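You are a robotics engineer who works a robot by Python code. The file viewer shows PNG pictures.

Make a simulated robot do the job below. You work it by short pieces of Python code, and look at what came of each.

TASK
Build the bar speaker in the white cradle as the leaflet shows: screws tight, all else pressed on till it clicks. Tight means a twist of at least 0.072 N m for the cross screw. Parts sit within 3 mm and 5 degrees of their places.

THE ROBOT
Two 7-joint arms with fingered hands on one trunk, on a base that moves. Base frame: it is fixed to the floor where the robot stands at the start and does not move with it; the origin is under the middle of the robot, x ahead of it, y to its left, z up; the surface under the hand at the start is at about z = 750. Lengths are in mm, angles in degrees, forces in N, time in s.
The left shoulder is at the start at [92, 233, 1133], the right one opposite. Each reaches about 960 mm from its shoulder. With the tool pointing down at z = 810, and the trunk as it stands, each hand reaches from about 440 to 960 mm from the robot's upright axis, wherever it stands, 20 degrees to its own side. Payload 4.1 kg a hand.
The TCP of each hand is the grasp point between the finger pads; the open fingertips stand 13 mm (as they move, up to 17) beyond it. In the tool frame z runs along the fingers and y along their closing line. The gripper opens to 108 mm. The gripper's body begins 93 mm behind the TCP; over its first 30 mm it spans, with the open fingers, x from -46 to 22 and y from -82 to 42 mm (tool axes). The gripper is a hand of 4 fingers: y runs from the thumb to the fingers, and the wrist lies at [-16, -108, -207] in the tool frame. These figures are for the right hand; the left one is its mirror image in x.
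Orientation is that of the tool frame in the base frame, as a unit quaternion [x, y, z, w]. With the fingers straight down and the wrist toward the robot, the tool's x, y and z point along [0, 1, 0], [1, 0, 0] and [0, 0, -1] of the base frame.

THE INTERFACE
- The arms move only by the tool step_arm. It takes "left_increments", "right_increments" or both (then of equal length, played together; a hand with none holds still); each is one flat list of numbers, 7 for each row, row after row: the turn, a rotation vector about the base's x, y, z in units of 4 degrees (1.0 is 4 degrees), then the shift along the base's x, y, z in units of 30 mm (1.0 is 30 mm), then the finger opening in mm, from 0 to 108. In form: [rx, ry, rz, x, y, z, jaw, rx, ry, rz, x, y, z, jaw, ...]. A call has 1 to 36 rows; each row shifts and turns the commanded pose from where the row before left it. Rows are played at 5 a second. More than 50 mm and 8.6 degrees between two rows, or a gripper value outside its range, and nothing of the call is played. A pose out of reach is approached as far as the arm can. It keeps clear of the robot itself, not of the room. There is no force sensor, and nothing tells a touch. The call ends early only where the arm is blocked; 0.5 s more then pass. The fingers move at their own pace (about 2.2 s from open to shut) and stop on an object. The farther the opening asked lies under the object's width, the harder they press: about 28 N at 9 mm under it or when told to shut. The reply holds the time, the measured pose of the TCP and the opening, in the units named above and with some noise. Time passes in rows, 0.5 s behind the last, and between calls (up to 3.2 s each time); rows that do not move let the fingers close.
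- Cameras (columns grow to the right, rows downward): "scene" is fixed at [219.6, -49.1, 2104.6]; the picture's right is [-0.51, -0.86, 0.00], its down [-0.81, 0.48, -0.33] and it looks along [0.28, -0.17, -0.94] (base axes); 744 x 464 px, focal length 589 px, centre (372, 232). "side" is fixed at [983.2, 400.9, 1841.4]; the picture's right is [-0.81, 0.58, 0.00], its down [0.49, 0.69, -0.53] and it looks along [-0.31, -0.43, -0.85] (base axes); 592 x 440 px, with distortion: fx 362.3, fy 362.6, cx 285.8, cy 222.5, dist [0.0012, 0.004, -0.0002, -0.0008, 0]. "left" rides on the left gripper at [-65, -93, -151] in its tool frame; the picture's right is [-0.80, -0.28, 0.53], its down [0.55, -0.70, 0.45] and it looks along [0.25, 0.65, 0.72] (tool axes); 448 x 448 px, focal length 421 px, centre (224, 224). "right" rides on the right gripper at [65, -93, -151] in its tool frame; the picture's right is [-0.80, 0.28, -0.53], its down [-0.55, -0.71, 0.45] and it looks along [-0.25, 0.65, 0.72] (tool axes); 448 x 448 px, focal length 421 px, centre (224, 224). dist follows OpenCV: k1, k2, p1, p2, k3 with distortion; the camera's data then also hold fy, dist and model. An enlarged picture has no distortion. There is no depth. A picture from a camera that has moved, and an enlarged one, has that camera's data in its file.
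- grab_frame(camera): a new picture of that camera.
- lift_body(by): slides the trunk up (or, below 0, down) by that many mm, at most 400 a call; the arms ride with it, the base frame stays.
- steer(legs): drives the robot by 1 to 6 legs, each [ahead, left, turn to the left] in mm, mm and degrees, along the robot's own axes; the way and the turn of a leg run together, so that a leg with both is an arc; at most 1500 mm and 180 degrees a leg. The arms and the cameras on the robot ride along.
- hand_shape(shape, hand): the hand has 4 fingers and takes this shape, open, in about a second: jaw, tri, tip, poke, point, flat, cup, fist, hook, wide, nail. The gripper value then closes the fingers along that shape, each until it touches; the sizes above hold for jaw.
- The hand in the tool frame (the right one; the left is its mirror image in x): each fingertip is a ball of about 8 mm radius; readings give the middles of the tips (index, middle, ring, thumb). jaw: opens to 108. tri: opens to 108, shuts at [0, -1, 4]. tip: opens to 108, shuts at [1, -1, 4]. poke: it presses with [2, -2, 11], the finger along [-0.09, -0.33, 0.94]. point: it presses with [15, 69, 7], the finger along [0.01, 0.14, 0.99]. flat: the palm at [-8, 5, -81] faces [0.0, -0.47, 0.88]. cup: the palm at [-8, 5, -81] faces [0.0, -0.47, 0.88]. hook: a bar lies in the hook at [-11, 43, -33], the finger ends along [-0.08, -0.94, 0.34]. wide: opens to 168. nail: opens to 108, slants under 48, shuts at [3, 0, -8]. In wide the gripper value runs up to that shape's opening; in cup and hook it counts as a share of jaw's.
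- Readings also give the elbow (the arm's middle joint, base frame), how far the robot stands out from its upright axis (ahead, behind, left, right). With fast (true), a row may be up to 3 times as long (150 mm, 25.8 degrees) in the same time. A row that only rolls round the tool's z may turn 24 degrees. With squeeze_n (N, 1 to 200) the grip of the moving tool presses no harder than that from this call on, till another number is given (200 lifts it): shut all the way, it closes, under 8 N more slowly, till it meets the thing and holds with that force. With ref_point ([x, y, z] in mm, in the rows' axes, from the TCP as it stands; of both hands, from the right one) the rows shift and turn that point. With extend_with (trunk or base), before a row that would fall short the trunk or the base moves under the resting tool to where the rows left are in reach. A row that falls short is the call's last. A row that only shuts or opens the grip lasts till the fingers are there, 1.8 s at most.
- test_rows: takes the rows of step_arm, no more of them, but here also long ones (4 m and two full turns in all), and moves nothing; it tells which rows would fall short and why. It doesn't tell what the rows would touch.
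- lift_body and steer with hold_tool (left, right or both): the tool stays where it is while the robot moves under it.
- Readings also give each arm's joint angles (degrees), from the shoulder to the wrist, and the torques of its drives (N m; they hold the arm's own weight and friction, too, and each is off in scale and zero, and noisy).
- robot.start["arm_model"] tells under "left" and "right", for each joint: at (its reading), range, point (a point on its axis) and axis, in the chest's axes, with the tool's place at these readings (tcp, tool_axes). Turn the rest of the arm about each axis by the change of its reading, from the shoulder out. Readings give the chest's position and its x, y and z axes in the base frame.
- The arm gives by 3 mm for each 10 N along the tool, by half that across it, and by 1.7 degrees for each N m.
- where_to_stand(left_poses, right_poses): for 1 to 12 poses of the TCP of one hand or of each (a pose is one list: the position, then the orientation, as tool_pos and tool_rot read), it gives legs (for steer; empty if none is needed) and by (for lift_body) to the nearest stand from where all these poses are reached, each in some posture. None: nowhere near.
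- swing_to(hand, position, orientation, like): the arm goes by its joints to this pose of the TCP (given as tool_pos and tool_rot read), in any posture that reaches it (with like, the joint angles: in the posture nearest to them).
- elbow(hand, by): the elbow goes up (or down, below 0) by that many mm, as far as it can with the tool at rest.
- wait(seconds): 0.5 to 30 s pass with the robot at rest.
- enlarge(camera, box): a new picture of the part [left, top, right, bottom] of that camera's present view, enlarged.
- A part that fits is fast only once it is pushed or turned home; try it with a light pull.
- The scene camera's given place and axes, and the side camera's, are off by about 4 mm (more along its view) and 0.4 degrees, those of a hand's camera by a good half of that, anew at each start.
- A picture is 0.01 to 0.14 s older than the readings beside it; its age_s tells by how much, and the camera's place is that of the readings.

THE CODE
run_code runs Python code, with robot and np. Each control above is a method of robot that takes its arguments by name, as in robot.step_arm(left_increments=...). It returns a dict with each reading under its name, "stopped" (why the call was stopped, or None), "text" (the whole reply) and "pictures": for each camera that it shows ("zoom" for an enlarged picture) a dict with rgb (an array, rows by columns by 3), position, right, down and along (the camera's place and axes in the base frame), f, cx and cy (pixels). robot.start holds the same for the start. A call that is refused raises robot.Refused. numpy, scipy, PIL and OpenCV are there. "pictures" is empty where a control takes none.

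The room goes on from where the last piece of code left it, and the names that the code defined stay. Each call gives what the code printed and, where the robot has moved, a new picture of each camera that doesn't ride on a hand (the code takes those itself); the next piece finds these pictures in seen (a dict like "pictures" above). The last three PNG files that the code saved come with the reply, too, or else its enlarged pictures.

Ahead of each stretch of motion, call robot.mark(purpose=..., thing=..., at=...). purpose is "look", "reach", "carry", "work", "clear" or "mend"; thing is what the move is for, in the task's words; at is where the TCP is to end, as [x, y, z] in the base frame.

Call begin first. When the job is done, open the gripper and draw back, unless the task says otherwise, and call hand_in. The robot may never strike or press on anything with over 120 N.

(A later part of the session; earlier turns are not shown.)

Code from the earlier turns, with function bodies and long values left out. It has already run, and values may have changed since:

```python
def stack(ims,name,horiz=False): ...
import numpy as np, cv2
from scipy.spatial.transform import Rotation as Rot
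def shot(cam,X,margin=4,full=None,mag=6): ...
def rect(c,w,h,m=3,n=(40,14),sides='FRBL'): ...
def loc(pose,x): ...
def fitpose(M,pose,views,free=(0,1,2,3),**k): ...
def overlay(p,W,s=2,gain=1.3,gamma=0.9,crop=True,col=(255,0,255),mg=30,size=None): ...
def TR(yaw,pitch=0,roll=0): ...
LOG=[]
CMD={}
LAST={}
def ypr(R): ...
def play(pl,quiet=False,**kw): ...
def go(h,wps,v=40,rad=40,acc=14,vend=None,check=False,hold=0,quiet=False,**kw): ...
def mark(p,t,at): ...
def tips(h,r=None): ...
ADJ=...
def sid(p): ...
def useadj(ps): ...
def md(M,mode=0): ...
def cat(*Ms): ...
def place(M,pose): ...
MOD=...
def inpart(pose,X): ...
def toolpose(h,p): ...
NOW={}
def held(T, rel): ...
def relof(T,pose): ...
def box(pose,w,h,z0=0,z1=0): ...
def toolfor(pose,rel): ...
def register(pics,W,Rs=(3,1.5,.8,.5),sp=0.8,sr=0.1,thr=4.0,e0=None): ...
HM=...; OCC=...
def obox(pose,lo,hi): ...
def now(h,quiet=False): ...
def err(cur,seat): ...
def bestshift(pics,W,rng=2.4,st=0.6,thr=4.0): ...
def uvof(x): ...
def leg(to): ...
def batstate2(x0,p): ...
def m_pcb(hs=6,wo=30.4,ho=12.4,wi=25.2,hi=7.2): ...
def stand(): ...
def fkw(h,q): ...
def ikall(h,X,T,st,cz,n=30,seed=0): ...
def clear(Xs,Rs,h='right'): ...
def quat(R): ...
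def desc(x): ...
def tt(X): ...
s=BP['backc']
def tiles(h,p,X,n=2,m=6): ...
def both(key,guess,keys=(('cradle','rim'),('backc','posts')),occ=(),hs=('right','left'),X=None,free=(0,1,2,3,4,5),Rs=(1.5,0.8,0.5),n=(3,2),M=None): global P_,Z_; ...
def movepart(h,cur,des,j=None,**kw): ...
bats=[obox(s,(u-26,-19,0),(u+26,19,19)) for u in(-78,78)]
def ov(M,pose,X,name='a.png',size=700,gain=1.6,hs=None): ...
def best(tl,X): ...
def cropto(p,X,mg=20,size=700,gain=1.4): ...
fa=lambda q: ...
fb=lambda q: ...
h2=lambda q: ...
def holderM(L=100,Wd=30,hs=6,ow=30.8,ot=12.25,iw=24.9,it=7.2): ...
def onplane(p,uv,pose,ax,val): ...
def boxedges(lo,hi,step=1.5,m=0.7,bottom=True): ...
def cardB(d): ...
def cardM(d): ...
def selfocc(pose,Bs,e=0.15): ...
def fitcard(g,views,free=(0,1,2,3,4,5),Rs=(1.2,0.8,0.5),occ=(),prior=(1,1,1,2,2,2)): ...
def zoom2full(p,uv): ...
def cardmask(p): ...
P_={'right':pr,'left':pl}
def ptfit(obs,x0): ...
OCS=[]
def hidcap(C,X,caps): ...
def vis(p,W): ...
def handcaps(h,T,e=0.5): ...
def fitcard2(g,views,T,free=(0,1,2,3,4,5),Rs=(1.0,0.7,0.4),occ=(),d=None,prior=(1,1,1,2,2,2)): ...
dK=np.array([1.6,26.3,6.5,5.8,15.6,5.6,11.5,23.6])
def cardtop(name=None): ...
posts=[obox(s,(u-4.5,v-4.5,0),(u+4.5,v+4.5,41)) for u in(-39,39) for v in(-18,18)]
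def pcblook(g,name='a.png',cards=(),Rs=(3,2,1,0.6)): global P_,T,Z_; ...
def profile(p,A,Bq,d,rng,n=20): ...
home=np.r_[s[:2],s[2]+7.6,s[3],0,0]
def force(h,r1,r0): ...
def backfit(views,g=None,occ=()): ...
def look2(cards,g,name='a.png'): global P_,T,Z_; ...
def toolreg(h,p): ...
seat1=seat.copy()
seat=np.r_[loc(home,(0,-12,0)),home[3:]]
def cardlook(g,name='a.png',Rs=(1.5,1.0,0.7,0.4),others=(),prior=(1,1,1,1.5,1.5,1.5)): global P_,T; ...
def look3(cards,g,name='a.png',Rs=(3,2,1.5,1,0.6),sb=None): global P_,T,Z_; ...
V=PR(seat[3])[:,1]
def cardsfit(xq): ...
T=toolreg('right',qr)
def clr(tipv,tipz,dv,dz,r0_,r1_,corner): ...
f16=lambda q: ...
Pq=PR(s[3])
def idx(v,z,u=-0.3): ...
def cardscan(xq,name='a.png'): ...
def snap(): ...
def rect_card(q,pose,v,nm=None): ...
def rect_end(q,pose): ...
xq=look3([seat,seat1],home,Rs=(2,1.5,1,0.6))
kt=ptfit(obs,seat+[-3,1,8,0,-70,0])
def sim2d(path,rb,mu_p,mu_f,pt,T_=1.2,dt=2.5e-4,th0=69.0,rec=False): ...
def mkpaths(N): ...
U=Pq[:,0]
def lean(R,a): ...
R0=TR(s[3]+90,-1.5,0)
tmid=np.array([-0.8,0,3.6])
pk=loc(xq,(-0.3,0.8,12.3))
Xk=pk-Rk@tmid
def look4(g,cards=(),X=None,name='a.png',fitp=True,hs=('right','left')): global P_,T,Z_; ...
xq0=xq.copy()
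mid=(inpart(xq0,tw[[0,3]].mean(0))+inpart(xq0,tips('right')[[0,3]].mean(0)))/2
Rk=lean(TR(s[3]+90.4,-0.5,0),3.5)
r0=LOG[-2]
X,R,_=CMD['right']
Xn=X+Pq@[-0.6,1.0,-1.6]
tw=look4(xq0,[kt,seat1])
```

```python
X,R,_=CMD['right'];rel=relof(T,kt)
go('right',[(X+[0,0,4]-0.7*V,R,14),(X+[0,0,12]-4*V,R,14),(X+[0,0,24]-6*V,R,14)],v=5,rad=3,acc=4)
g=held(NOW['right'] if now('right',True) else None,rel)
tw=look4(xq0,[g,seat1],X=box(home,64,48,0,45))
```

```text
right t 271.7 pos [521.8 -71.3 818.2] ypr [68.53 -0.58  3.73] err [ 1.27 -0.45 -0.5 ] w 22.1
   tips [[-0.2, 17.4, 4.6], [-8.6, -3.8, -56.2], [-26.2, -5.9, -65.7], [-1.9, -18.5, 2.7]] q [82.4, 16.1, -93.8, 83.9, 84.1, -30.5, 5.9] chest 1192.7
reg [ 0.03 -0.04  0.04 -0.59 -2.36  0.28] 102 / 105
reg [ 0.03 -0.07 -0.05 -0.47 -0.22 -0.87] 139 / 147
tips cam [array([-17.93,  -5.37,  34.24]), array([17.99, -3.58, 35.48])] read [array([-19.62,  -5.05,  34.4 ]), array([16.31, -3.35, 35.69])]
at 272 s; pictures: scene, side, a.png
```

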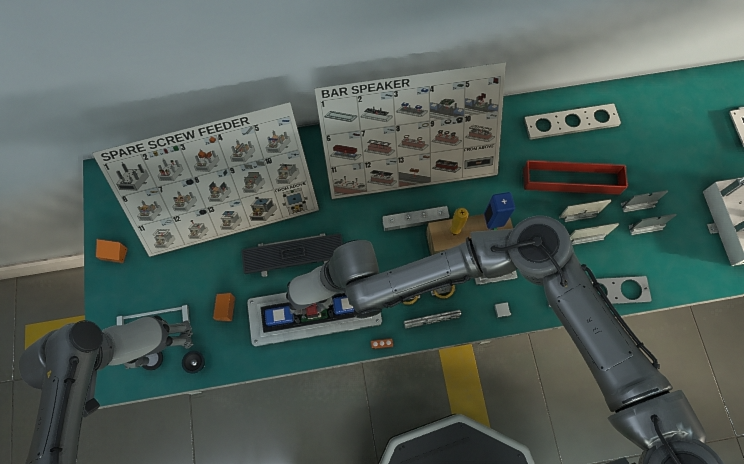

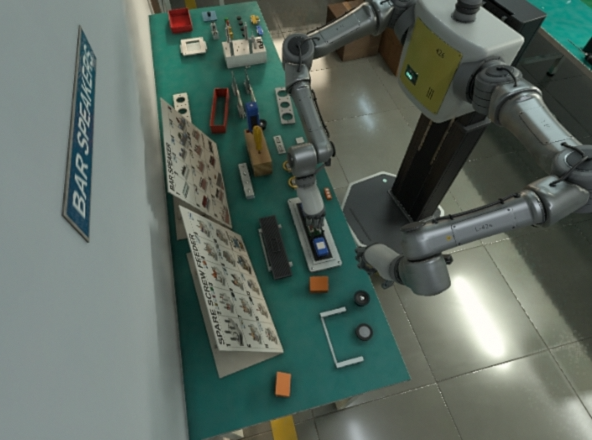

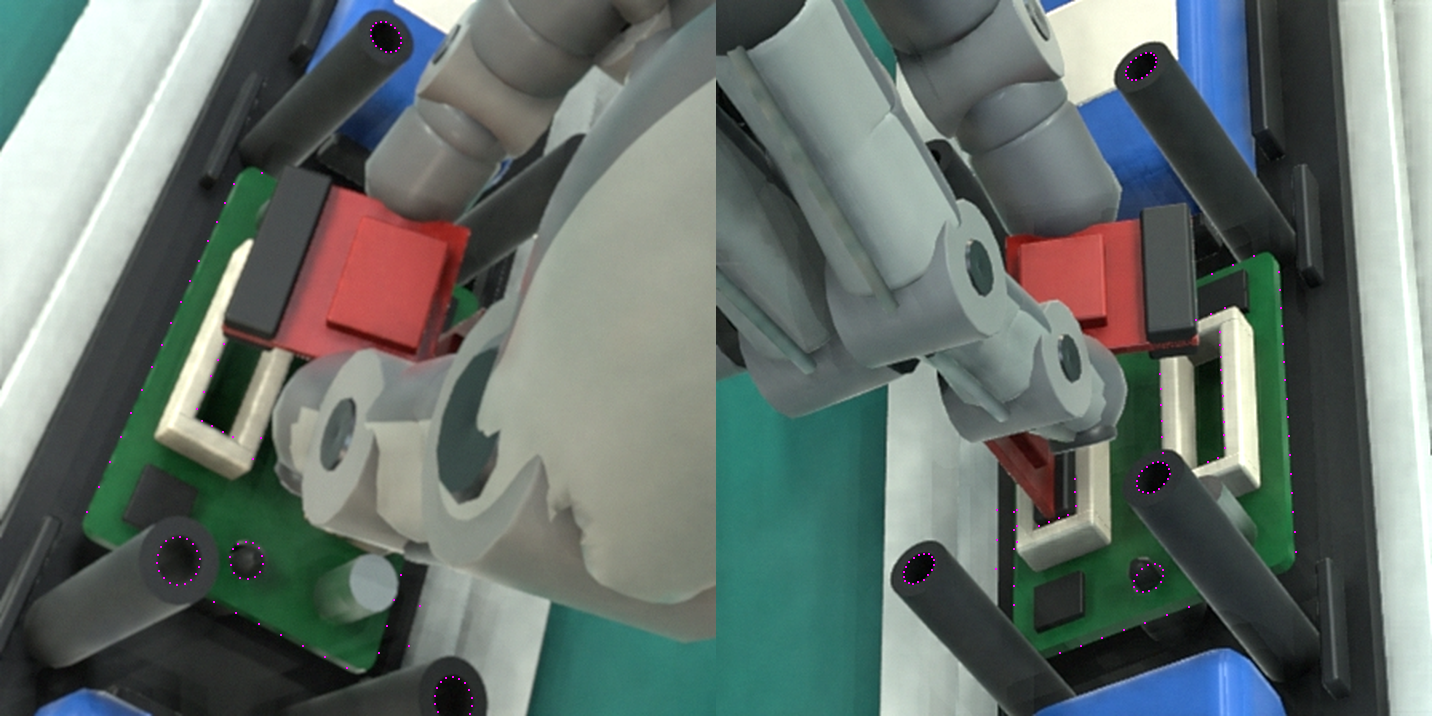

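```python
def fitk(g,name='b.png',Rs=(1.5,1,0.7,0.4),prior=(1,1,1,2,3,2),occ=()):
    k=fitcard2(g,[[q] for q in Z_['q']],T,Rs=Rs,prior=prior,occ=posts+list(occ));print('err',err(k,seat))
    stack([overlay(q,place(MOD['card'],k),s=1.6,crop=False,gain=1.8) for q in Z_['q']],name,True);OCC[:]=[];OCS[:]=[];return k
seat=np.r_[loc(xq0,(0,-12,0.5)),xq0[3],0,0]
g=held(T,rel);k=fitk(g);rel=relof(T,k);print(k,g)
des=seat+[0,0,40,0,0,0];Xh,Rh=toolfor(des,rel)[:2];off=CMD['right'][0]-T[0];print(ypr(Rh),(Rh@[0,0,-1])@Pq,off)
X,R,_=CMD['right'];mark('carry','red card 2',toolfor(seat,rel)[0])
go('right',[(X+[0,0,16],R,14),(Xh+off,Rh,14)],v=22,rad=8,acc=7,check=True)
g=held(NOW['right'] if now('right',True) else None,rel)
tw=look4(xq0,[g,seat1],X=box(home,64,48,0,65));k=fitk(held(T,rel))
```

```text
[505.62 -66.29 808.09 -20.71 -68.71  -0.3 ] inliers [(92, 332, 0.12), (110, 332, 0.12)]
err [ -1.08 -10.26  28.23   0.55 -68.71  -0.3 ]
[505.62 -66.29 808.09 -20.71 -68.71  -0.3 ] [505.7  -66.67 807.57 -19.71 -68.83   2.81]
[ 69.29  -0.94 -64.97] [ 0.02 -0.91  0.42] [-0.4   1.93  0.69]
right t 276.1 pos [511.1 -69.2 839.9] ypr [ 69.59  -0.86 -64.85] err [-0.04 -0.59  0.27] w 22.1
   tips [[-0.2, 17.4, 4.6], [-8.6, -3.8, -56.2], [-26.2, -5.9, -65.7], [-1.9, -18.5, 2.7]] q [70.8, 9.2, -106.9, 94.3, -14.6, -70.8, 40.8] chest 1190.8
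reg [ 0.   -0.02  0.01  2.16 -2.73 -1.06] 111 / 131
reg [ 0.04 -0.04 -0.03 -0.48 -0.23 -0.8 ] 155 / 163
tips cam [array([-16.86, -10.8 ,  58.59]), array([ 19.09, -11.28,  60.21])] read [array([-17.67, -11.5 ,  59.11]), array([ 18.29, -11.94,  60.75])]
[513.65 -70.93 820.28 -22.23  -0.64  -0.33] inliers [(128, 332, 0.09), (44, 332, 0.11)]
err [ 0.33 -1.1  40.42 -0.96 -0.64 -0.33]
at 276 s; pictures: scene, side, a.png, b.png
```

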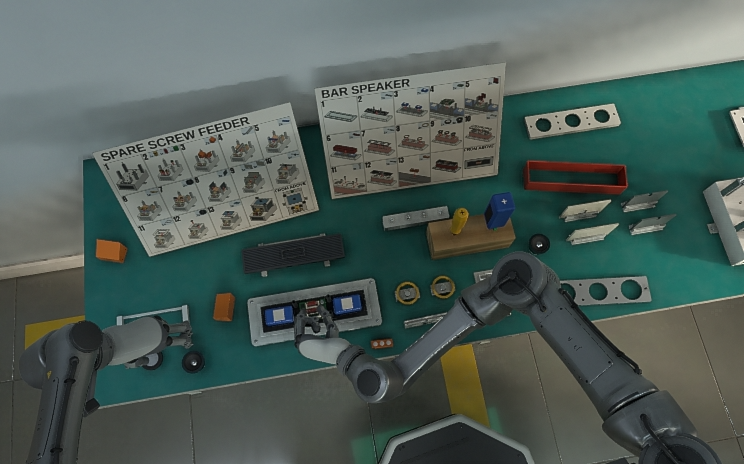

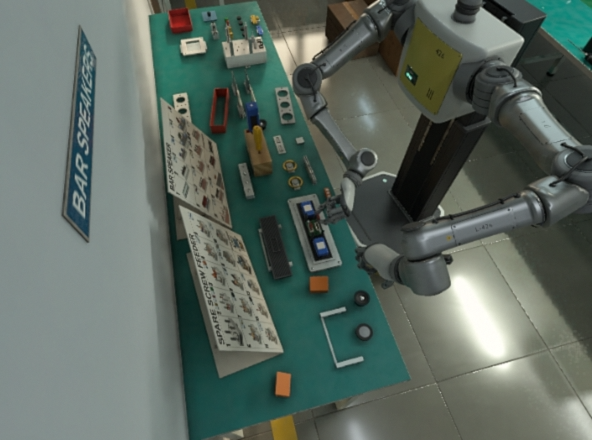

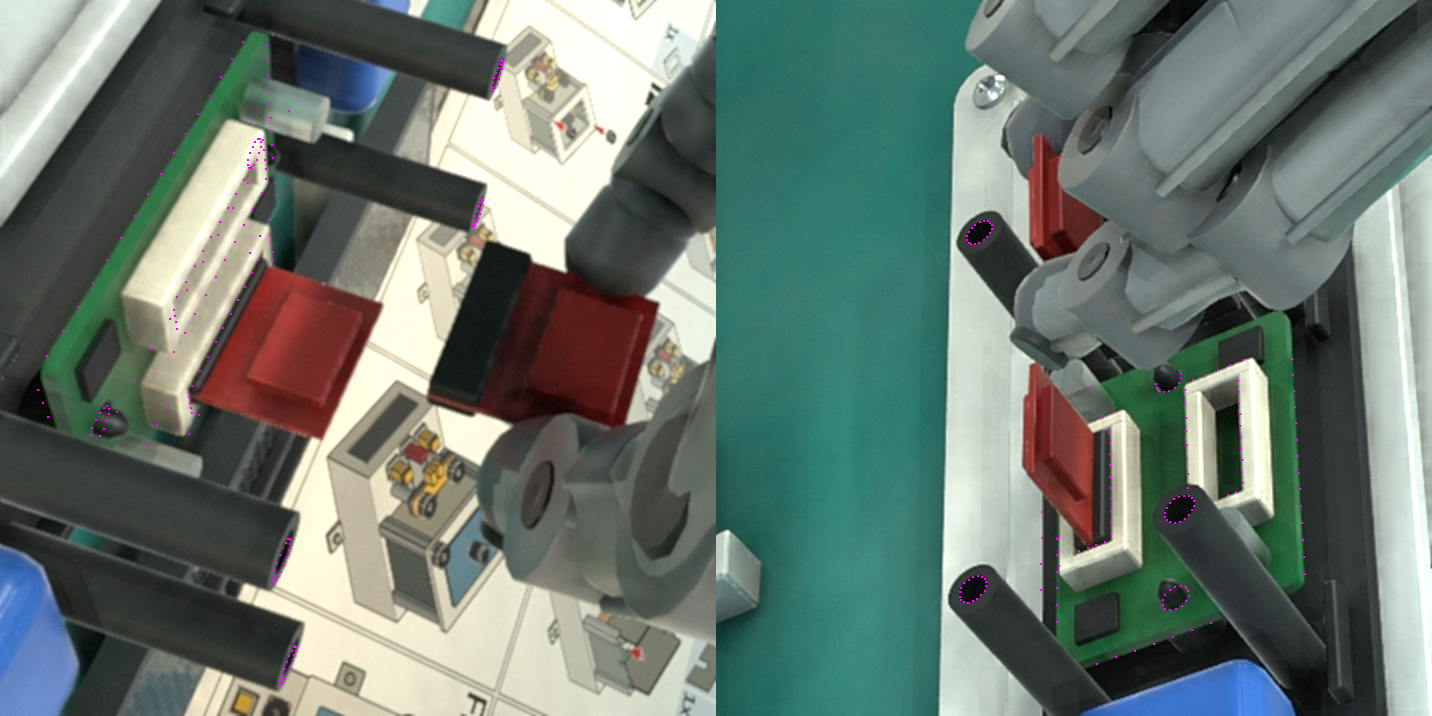

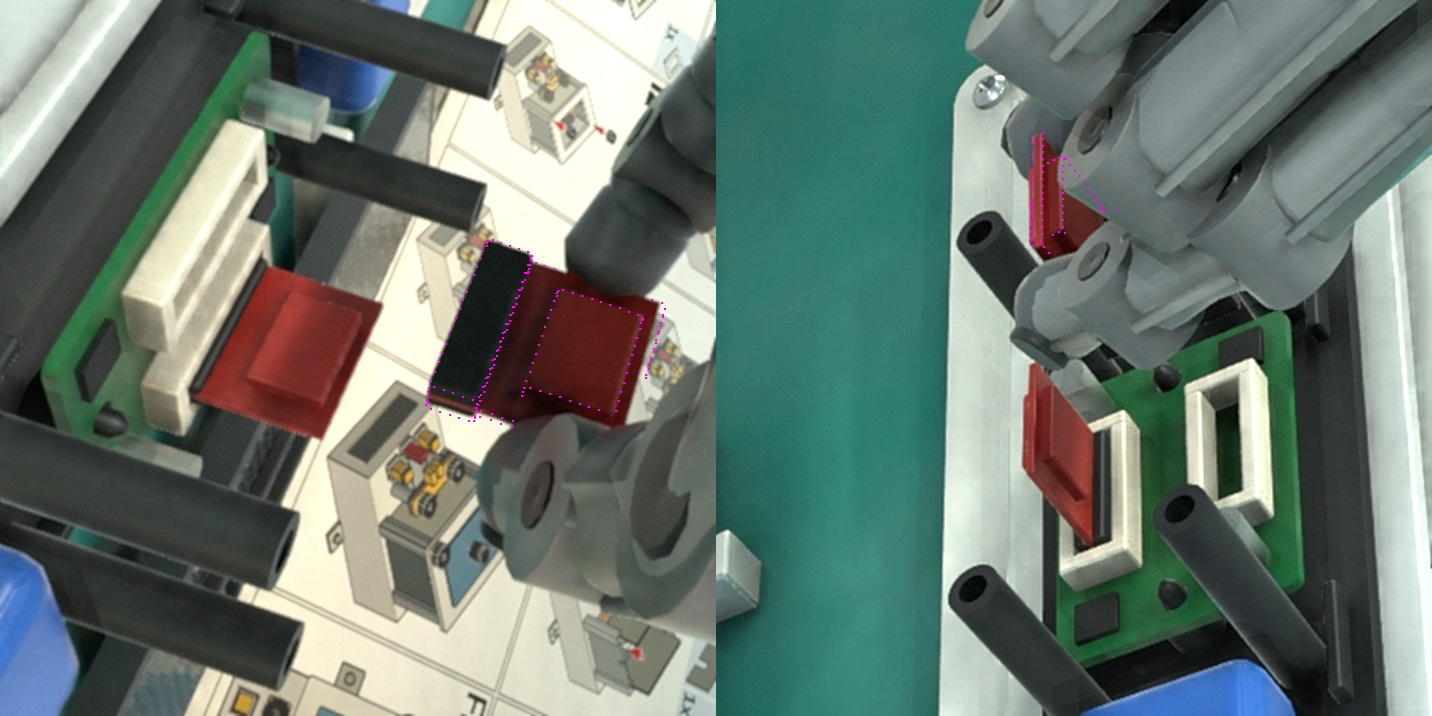

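```python
cur=k.copy();cur[3:6]=seat[3:6]+0.7*(cur[3:6]-seat[3:6])
P=lambda u,v,z_:np.r_[loc(seat,(u,v,z_)),seat[3:]]
r0=LOG[-1]
go('right',[movepart('right',cur,P(0.8,-4,27)),movepart('right',cur,P(0.8,-4,10)),movepart('right',cur,P(0,-0.5,8.3))],v=8,rad=[5,2],acc=5);print(force('right',LAST,r0))
g=P(0,-0.5,8.3)
tw=look4(xq0,[g,seat1],X=box(home,50,40,0,40));k=fitk(held(T,rel),Rs=(2,1.5,1,0.7,0.4),prior=(1,1,1,1,1.5,1))
```

```text
right t 277.6 pos [512.1 -68.8 806.7] ypr [ 69.88  -1.16 -65.47] err [ 0.49 -0.23 -0.79] w 22.1
   tips [[-0.2, 17.4, 4.6], [-8.6, -3.8, -56.2], [-26.2, -5.9, -65.7], [-1.9, -18.5, 2.7]] q [68.1, 7.7, -109.4, 89.1, -18.3, -68.4, 43.7] chest 1192.7
[ 0.49 -0.11  0.23]
reg [-0.04 -0.03  0.01  0.61 -2.18  0.3 ] 96 / 101
reg [ 0.05 -0.05 -0.03 -0.47 -0.64 -1.15] 90 / 103
tips cam [array([-16.79, -11.31,  26.07]), array([ 19.18, -11.56,  27.48])] read [array([-18.53, -11.13,  26.06]), array([ 17.43, -11.42,  27.47])]
[515.72 -70.59 787.33 -23.38   0.91  -0.22] inliers [(33, 332, 0.02), (22, 332, 0.1)]
err [-0.74  0.7   7.47 -2.12  0.91 -0.22]
at 278 s; pictures: scene, side, a.png, b.png
```

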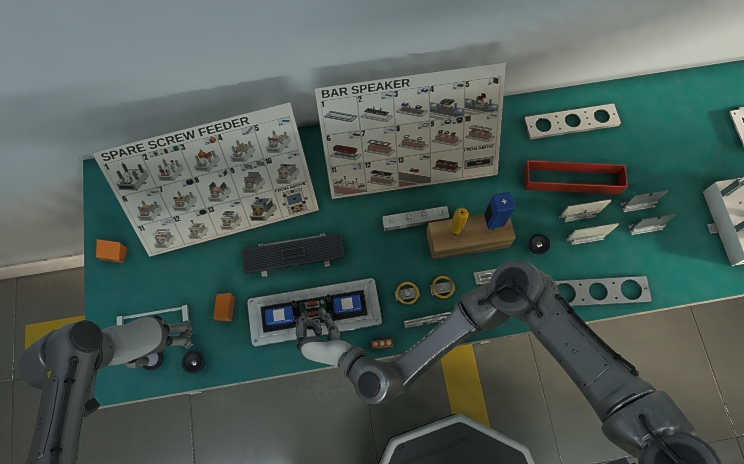

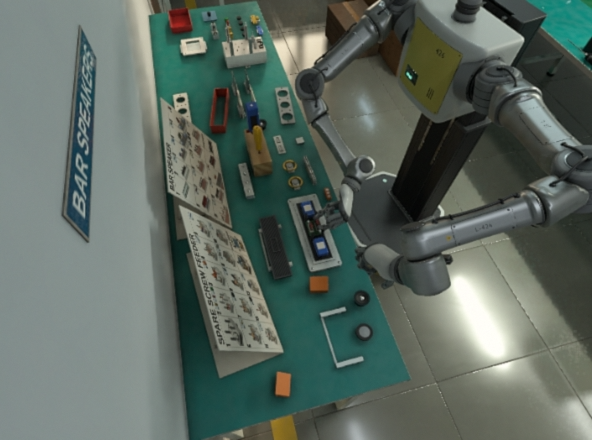

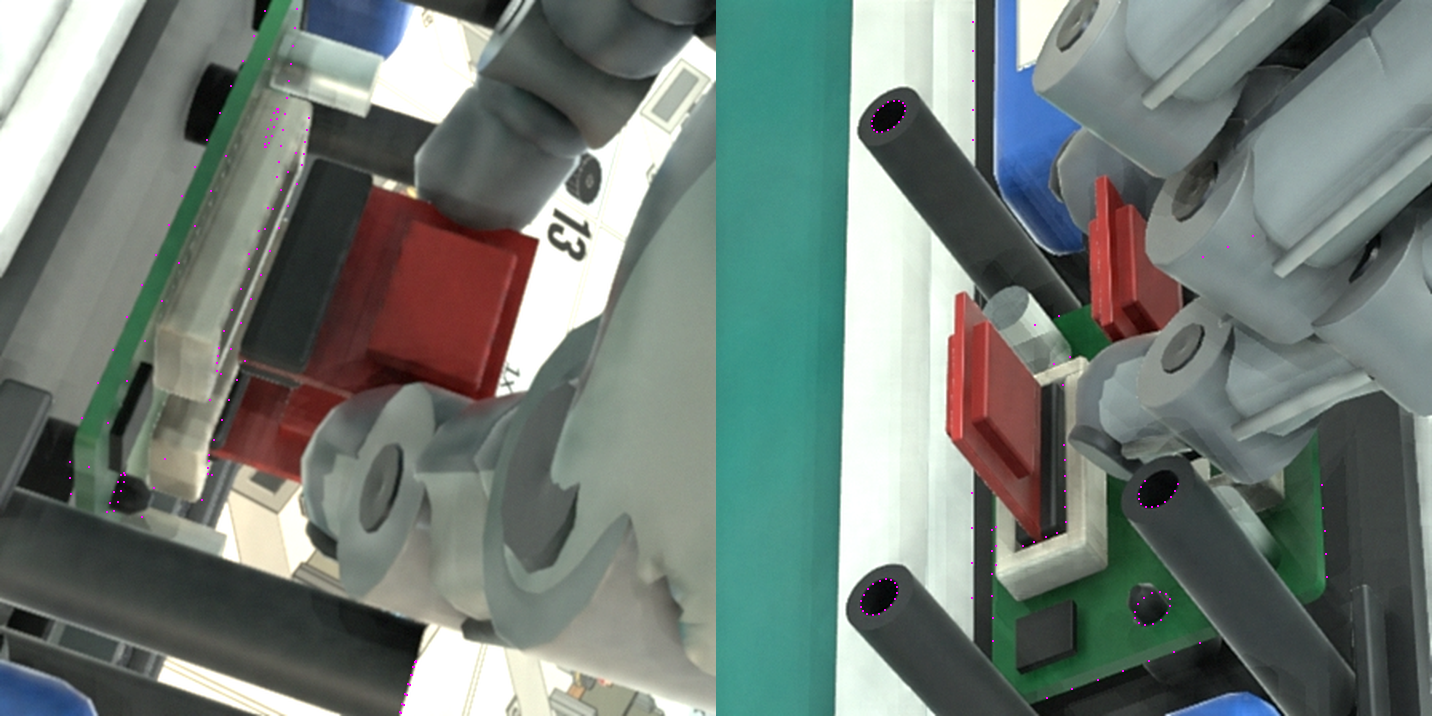

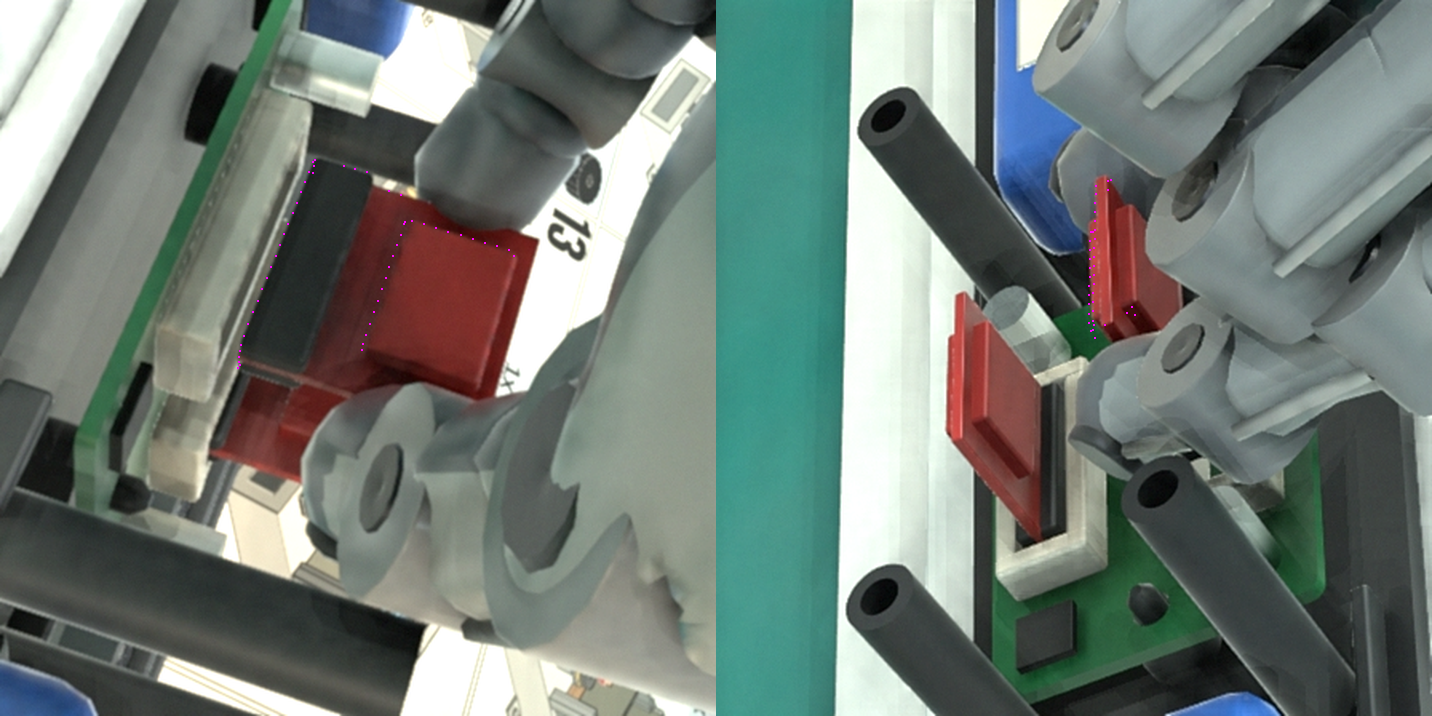

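```python
qr,ql=Z_['q']
obs=[(qr,f16((315,158)),(-11.7,-2.8,0)),(qr,f16((372,176)),(-11.7,-2.8,6.5)),(qr,f16((538,240)),(-12,-0.8,26)),(qr,f16((242,356)),(11.7,-2.8,0)),(qr,f16((412,221)),(-7.9,-2.8,11.9)),(qr,f16((515,252)),(-7.9,-2.8,23.5)),(qr,f16((370,352)),(7.9,-2.8,11.9)),(qr,f16((477,389)),(7.9,-2.8,23.5)),
(ql,f16((1103-716,177)),(12,0,26)),(ql,f16((1103-716,338)),(-12,0,26)),(ql,f16((1136-716,308)),(-7.9,-2.8,23.5)),(ql,f16((1132-716,205)),(7.9,-2.8,23.5))]
k_=ptfit(obs,k);print(err(k_,seat),'held',err(held(T,rel),seat))
OCC[:]=selfocc(k_,cardB(dK))+posts;OCS[:]=[];HM.pop(sid(qr),None)
Wk=MOD['card'];okr=Wk[:,0]<6;okl=Wk[:,2]>22
k2_=fitpose([Wk[okr|(Wk[:,2]<8)],Wk[okl]],k_,[[qr],[ql]],free=range(6),Rs=(0.8,0.5,0.35),prior=(1,1,1,1,1,1));print(err(k2_,seat));OCC[:]=[]
# the same fit of card 1 in the left camera, as a check of the registration
g1=np.r_[loc(xq0,(0,12,2.0)),xq0[3:]];OCC[:]=selfocc(g1,cardB(dK))+posts+[obox(xq0,(-15.4,5.9,0),(15.4,18.1,5.8))];print(inpart(xq0,fitpose(Wk,g1,[[ql]],free=(0,1,2),Rs=(1,0.6,0.4),prior=(.3,.5,1,1,1,1))[:3]));OCC[:]=[]
stack([overlay(qr,cat(place(MOD['card'],k2_)[::3],place(md(rect((0,-12,6.1),24.9,7.2,0.1,(20,8))),xq0),place(md(rect((0,-12,6.1),30.8,12.25,0.1,(20,8))),xq0)),s=4,gain=2,mg=20)],'a.png')
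```

```text
[513.76 -71.08 787.37 -21.49  -2.74  -1.6 ] res [0.28 0.22 0.24 0.96 0.28 0.34 0.18 0.45 0.46 0.83 0.1  0.14]
[ 0.44 -0.95  7.51 -0.23 -2.74 -1.6 ] held [-0.21 -0.13  7.81  0.64  0.42  0.26]
[514.78 -70.65 787.62 -20.8   -0.79   0.37] inliers [(68, 266, 0.14), (40, 82, 0.11)]
[-0.34 -0.15  7.75  0.46 -0.79  0.37]
[537.22 -78.45 781.61 -21.26   0.61  -0.18] inliers [(121, 332, 0.15)]
[-1.2  11.62  2.01]
at 278 s; pictures: a.png
```

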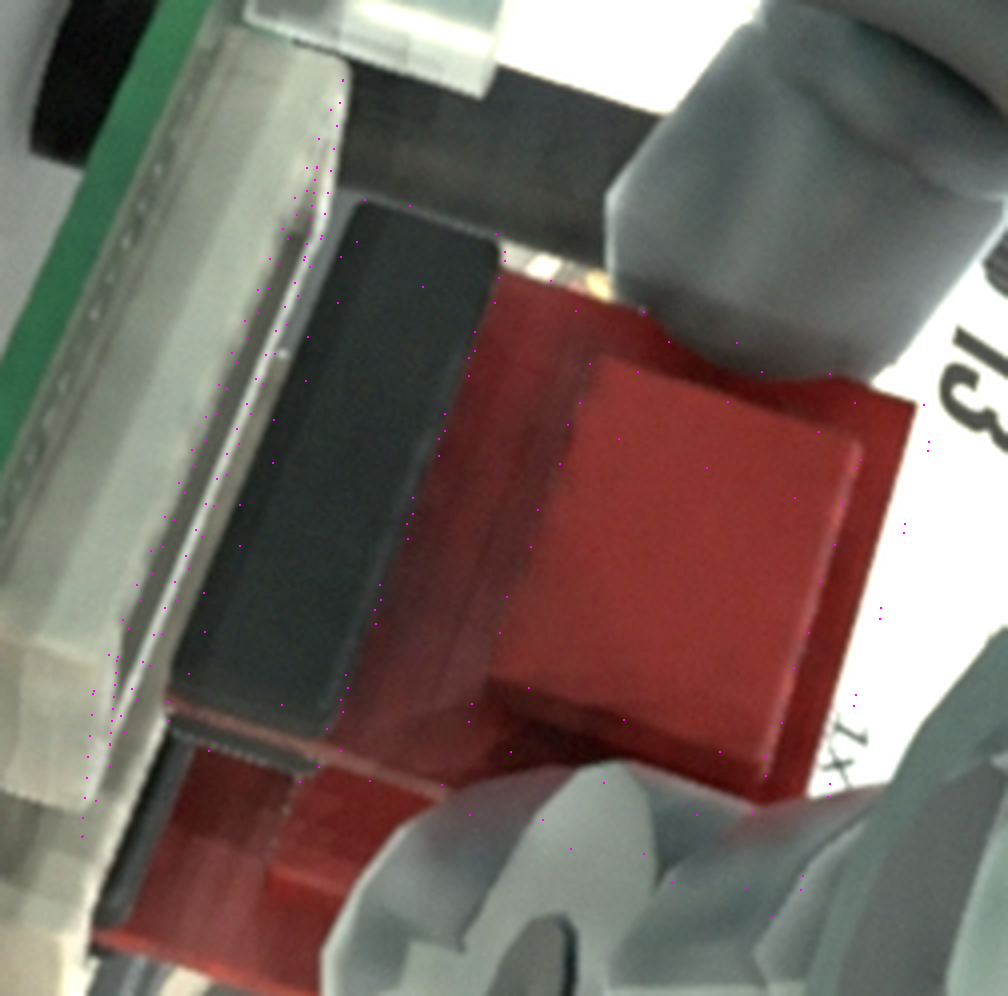

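```python
PB=[((-30,-22,-2),(30,22,0)),((-15.4,-18.1,0),(15.4,-5.9,6.1)),((-15.4,5.9,0),(15.4,18.1,6.1))]
MPB=md(np.vstack([boxedges(*PB[0],step=2,m=3),boxedges(*PB[1],step=0.8,m=1),boxedges(*PB[2],step=0.8,m=1)]))
qr2=shot('right',box(xq0,66,48,-3,14),full=P_['right']);ql2=shot('left',box(xq0,66,48,-3,14),full=P_['left']);useadj([qr2,ql2])
OCC[:]=selfocc(xq0,PB)+posts+[obox(g1,(-12,-3,0),(12,3,26.5)),obox(k2_,(-12,-3,0),(12,3,26.5))];OCS[:]=handcaps('right',T,0)[:12]
for vw in([[qr2]],[[ql2]],[[qr2],[ql2]]):
    xx=fitpose(MPB,xq0,vw,free=range(6),Rs=(1.2,0.8,0.5,0.35),prior=(1,1,1,.7,.7,.7));print(err(xx,xq0),'card in pcb',inpart(xx,k2_[:3]),k2_[3:]-xx[3:])
stack([overlay(q,place(MPB,xx),s=1.8,crop=False,gain=1.8) for q in(qr2,ql2)],'a.png',True);OCC[:]=[];OCS[:]=[]
```

```text
[524.53 -74.59 779.56 -21.25  -0.26  -0.05] inliers [(256, 720, 0.07)]
[-0.21 -1.64  0.09  0.01 -0.26 -0.05] card in pcb [ -0.13 -10.55   8.01] [ 0.45 -0.53  0.42]
[525.78 -72.81 781.53 -21.53  -0.67   0.78] inliers [(121, 720, 0.05)]
[-2.31 -1.1   2.06 -0.26 -0.67  0.78] card in pcb [  1.94 -11.09   5.98] [ 0.73 -0.12 -0.41]
[525.97 -74.94 779.51 -22.26   0.28  -0.04] inliers [(218, 720, 0.1), (119, 720, 0.09)]
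[-0.4  -0.17  0.03 -1.    0.28 -0.04] card in pcb [  0.28 -11.95   8.16] [ 1.46 -1.07  0.41]
at 278 s; pictures: a.png
```

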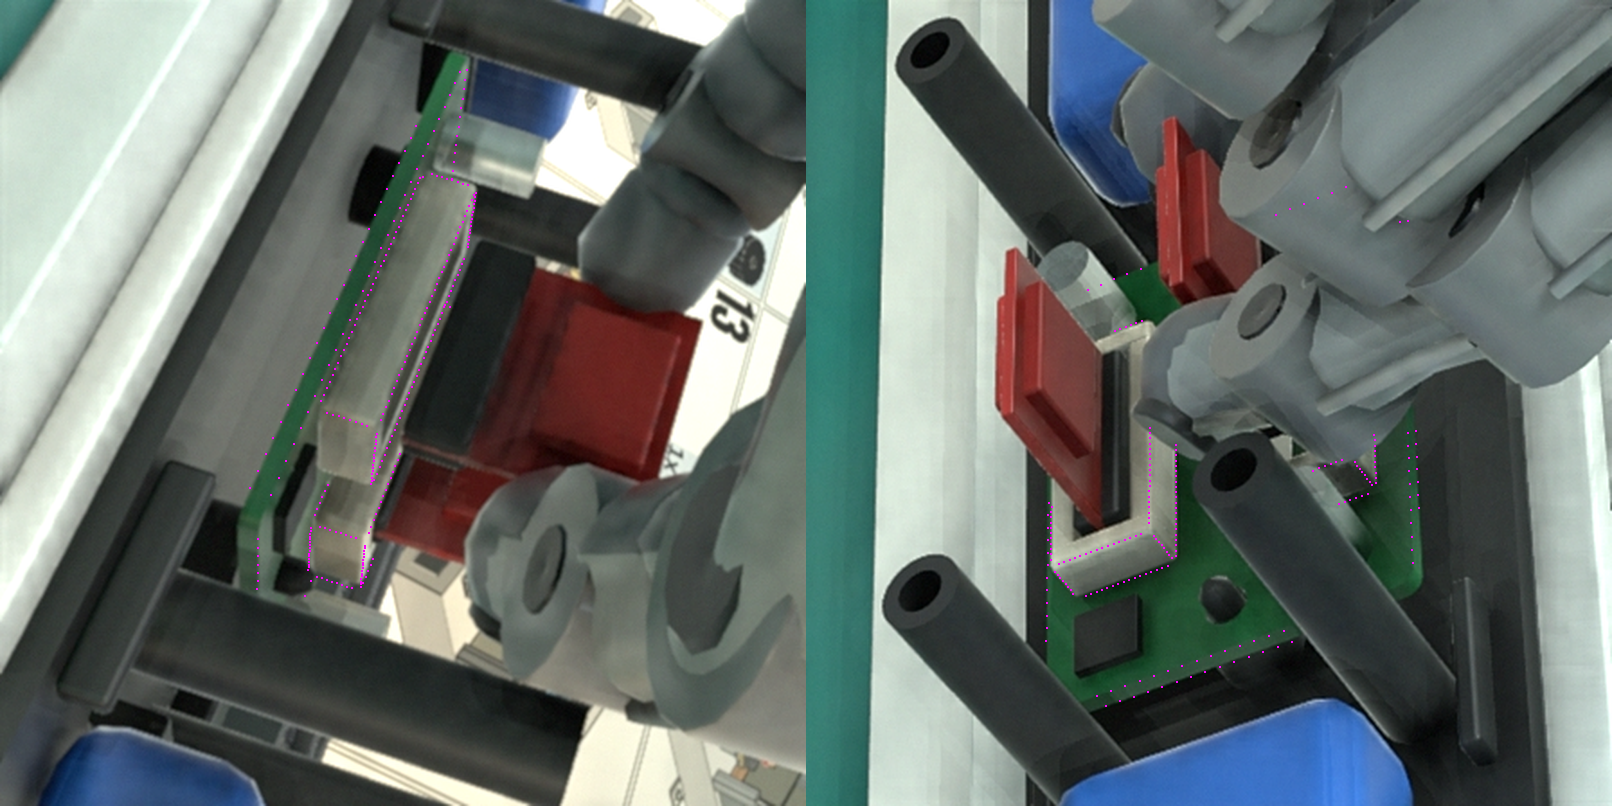

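```python
X,R,_=CMD['right'];r0=LOG[-1];Rn=Rot.from_euler('z',-0.7,degrees=True).as_matrix()@R
a_=X+Pq@[-0.45,0,-0.5];mark('work','red card 2',a_-[0,0,5])
play({'right':[(a_,Rn,14)]+[(a_+[0,0,-d],Rn,14) for d in(1,2,3,4,4.8)]});print(force('right',LAST,r0))
tw=look4(xq0,[P(0,0,2.5),seat1],X=box(home,50,40,0,40));print(err(held(T,rel),seat))
```

```text
right t 279.3 pos [511.3 -68.8 802.1] ypr [ 69.45  -1.53 -65.45] err [-0.48 -0.65 -0.09] w 22.1
   tips [[-0.2, 17.4, 4.6], [-8.9, -3.3, -57.5], [-26.8, -7.2, -66.0], [-1.9, -18.5, 2.7]] q [67.4, 7.2, -109.4, 88.1, -18.9, -68.5, 44.2] chest 1192.8
[ 0.86 -0.91  0.28]
reg [-0.03  0.01  0.01  1.07 -2.19  0.55] 89 / 97
reg [-0.   -0.09  0.01 -0.67 -0.58 -1.37] 115 / 123
tips cam [array([-18.17, -11.51,  21.86]), array([ 17.8 , -12.04,  23.03])] read [array([-18.23, -11.79,  21.59]), array([ 17.74, -12.35,  22.74])]
[-1.7  -0.44  3.48  0.19  0.34  0.65]
at 279 s; pictures: scene, side, a.png
```

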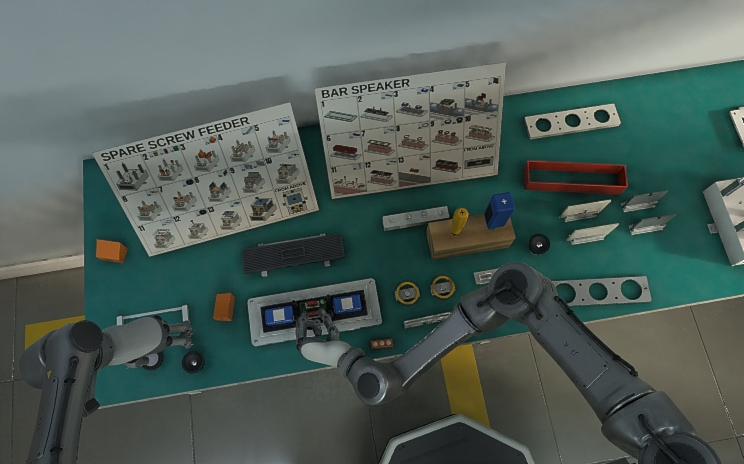

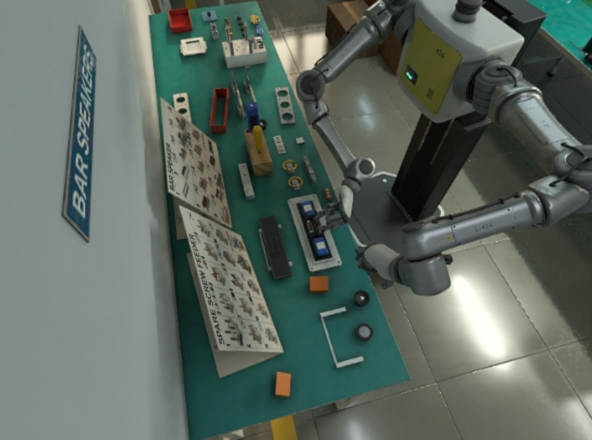

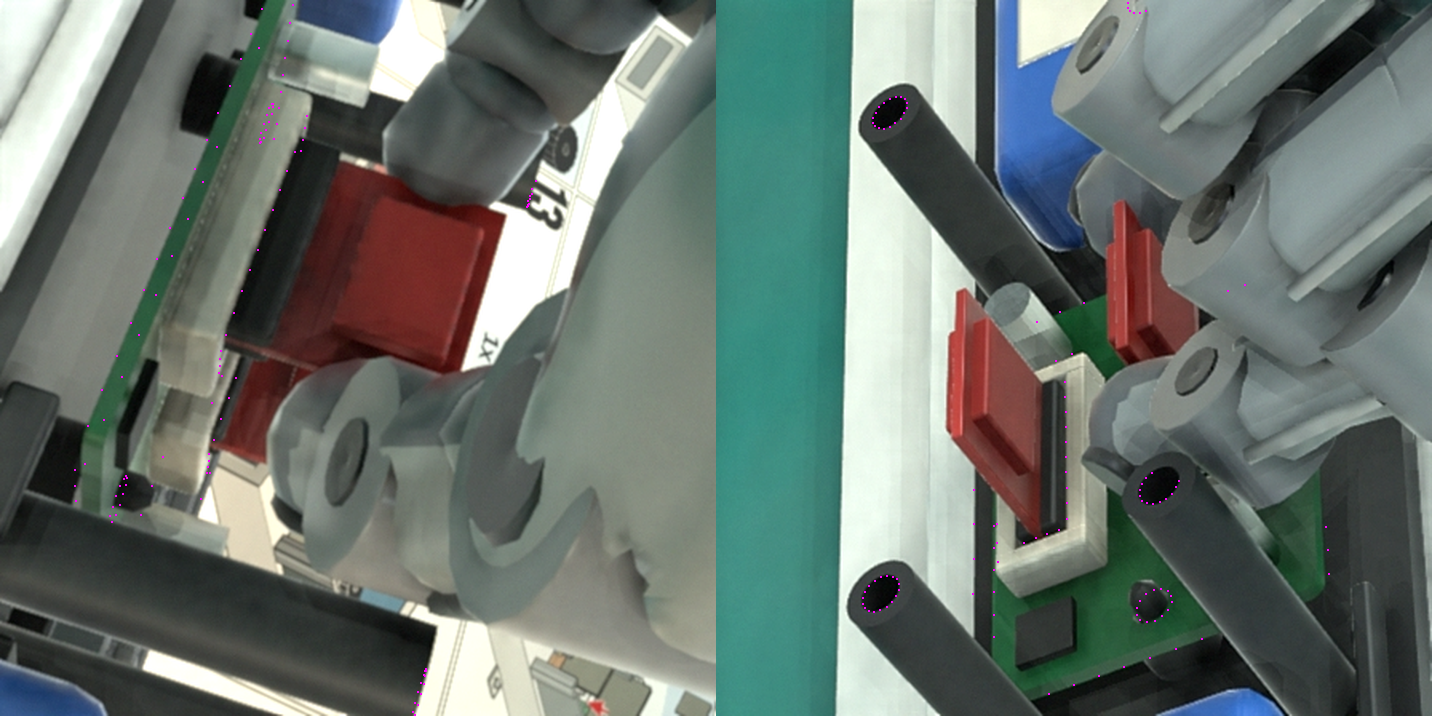

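```python
X,R,_=CMD['right'];a_=X+[0,0,-1.4]
play({'right':[(a_,R,14),(a_,R,14)]},quiet=True)
mark('clear','red card 2',a_-12*V+[0,0,40])
play({'right':[(a_,R,27)]},quiet=True)
b_=a_+0.6*U
go('right',[(b_-2*V+[0,0,2.5],R,27),(b_-6*V+[0,0,10],R,27),(b_-8*V+[0,0,42],R,27)],v=10,rad=3,acc=4)
tw=look4(xq0,[P(0,0,1.5),seat1],X=box(home,50,40,0,40))
```

```text
right t 282.6 pos [504.1 -65.8 843.4] ypr [ 69.45  -1.53 -65.45] err [-0.01 -0.01  0.61] w 26.7
   tips [[0.4, 20.9, 4.2], [-9.7, -4.5, -51.2], [-26.2, -8.5, -60.3], [-1.4, -22.0, 3.3]] q [70.3, 8.8, -107.0, 94.9, -15.6, -72.3, 40.9] chest 1192.8
reg [-0.04 -0.01  0.02  1.77 -2.13  0.57] 102 / 115
reg [ 0.04 -0.07  0.   -0.63 -0.48 -1.07] 128 / 140
tips cam [array([-21.39, -19.05,  62.29]), array([ 21.55, -18.56,  62.9 ])] read [array([-21.79, -19.81,  62.71]), array([ 21.15, -19.34,  63.3 ])]
at 283 s; pictures: scene, side, a.png
```

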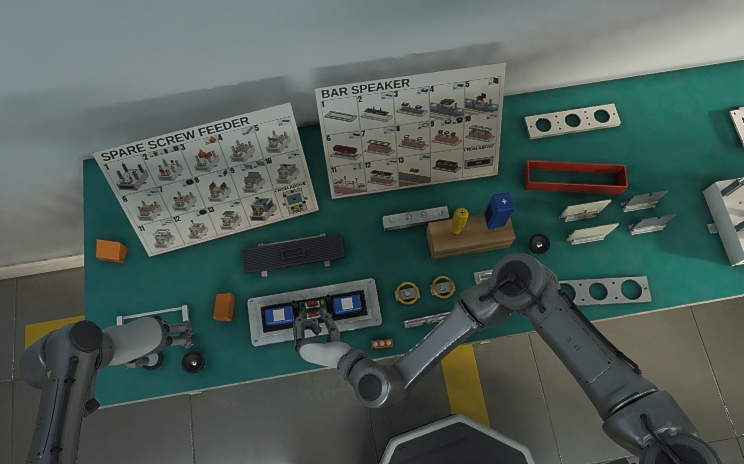

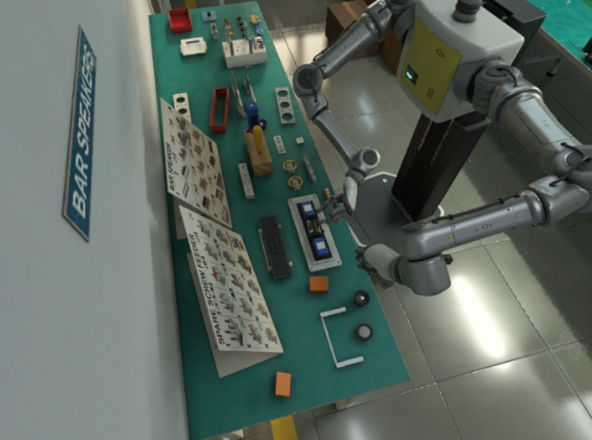

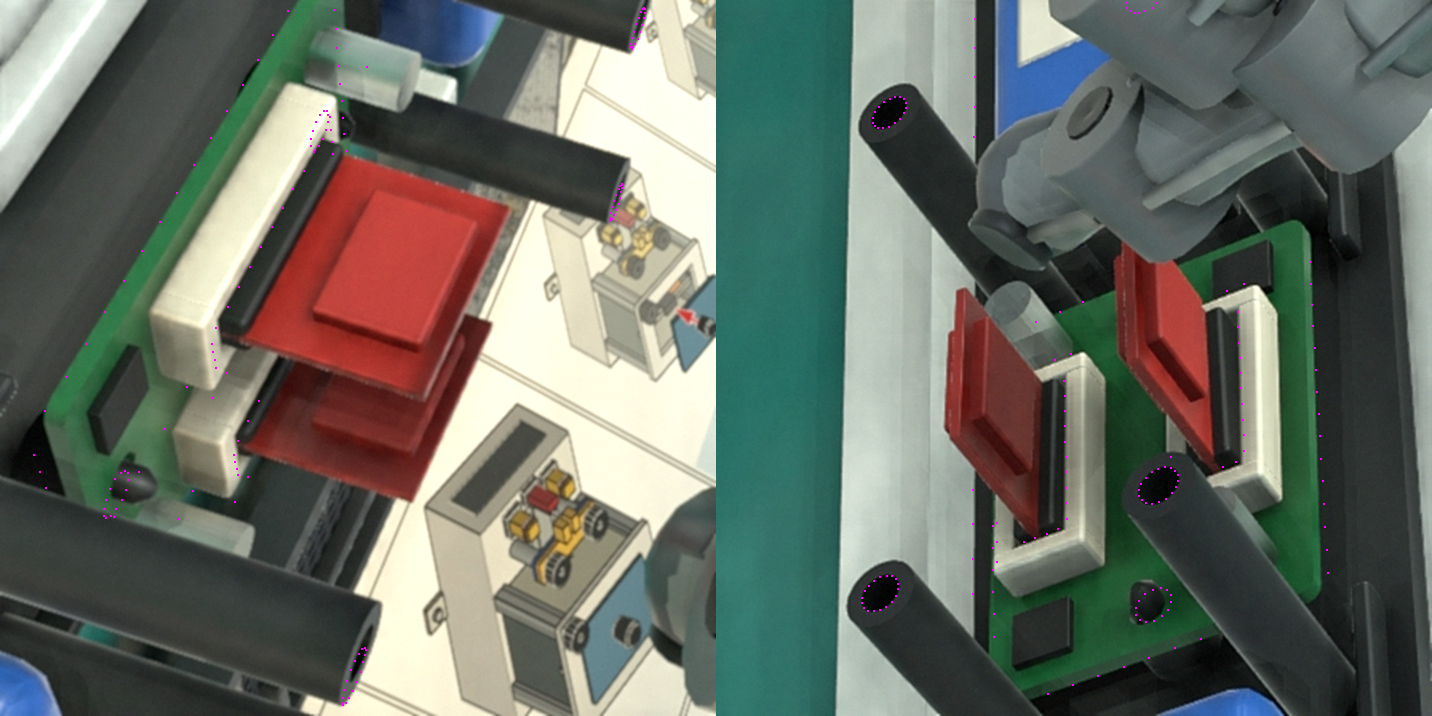

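```python
X,R,_=CMD['right'];Rb=TR(s[3],-2.0,0);tp_=np.array([[0.8,11.9,4.3],[0,-13.5,2.8]])
Xtop=loc(home,(0,0,41))-Rb@tp_.mean(0)
mark('work','red cards',Xtop-[0,0,16])
go('right',[(Xtop+[0,0,28],Rb,9),(Xtop,Rb,9)],v=30,rad=10,acc=8,check=True,squeeze_n=200)
xq=look3([seat,seat1],xq0,Rs=(2,1.5,1,0.6));tpw=np.array(LAST['right_fingertips'])@T[1].T+T[0];print([inpart(xq,t) for t in tpw[[0,3]]],[inpart(xq,t) for t in tips('right')[[0,3]]])
pre=snap();xq_pre=xq.copy();stack([rect_end(pre[j],xq) for j in(0,1)],'b.png',True)
```

```text
right t 287.6 pos [526.9 -76.1 821.8] ypr [-21.85  -1.94  -0.2 ] err [ 0.3   0.33 -0.84] w 8.7
   tips [[1.9, 11.1, 4.9], [-9.9, -4.2, -50.2], [-26.2, -8.5, -60.3], [-0.1, -14.2, 3.6]] q [63.9, -1.2, -77.8, 81.2, 22.3, -96.2, 101.5] chest 1191.8
reg [-0.   -0.06  0.   -0.79 -1.59 -0.01] 37 / 39
reg [ 0.08 -0.14 -0.07 -0.51 -0.44 -0.76] 70 / 73
[526.25 -75.39 779.33 -22.75   0.42  -0.31] inliers [(75, 256, 0.06), (76, 256, 0.12)]
pcb [-0.44 -0.03  1.26 -1.36  0.42 -0.31]
[array([ 0.76, 12.67, 38.17]), array([  3.17, -12.62,  38.79])] [array([-1.45, 12.38, 37.86]), array([  0.95, -12.91,  38.48])]
at 288 s; pictures: scene, side, a.png, b.png
```

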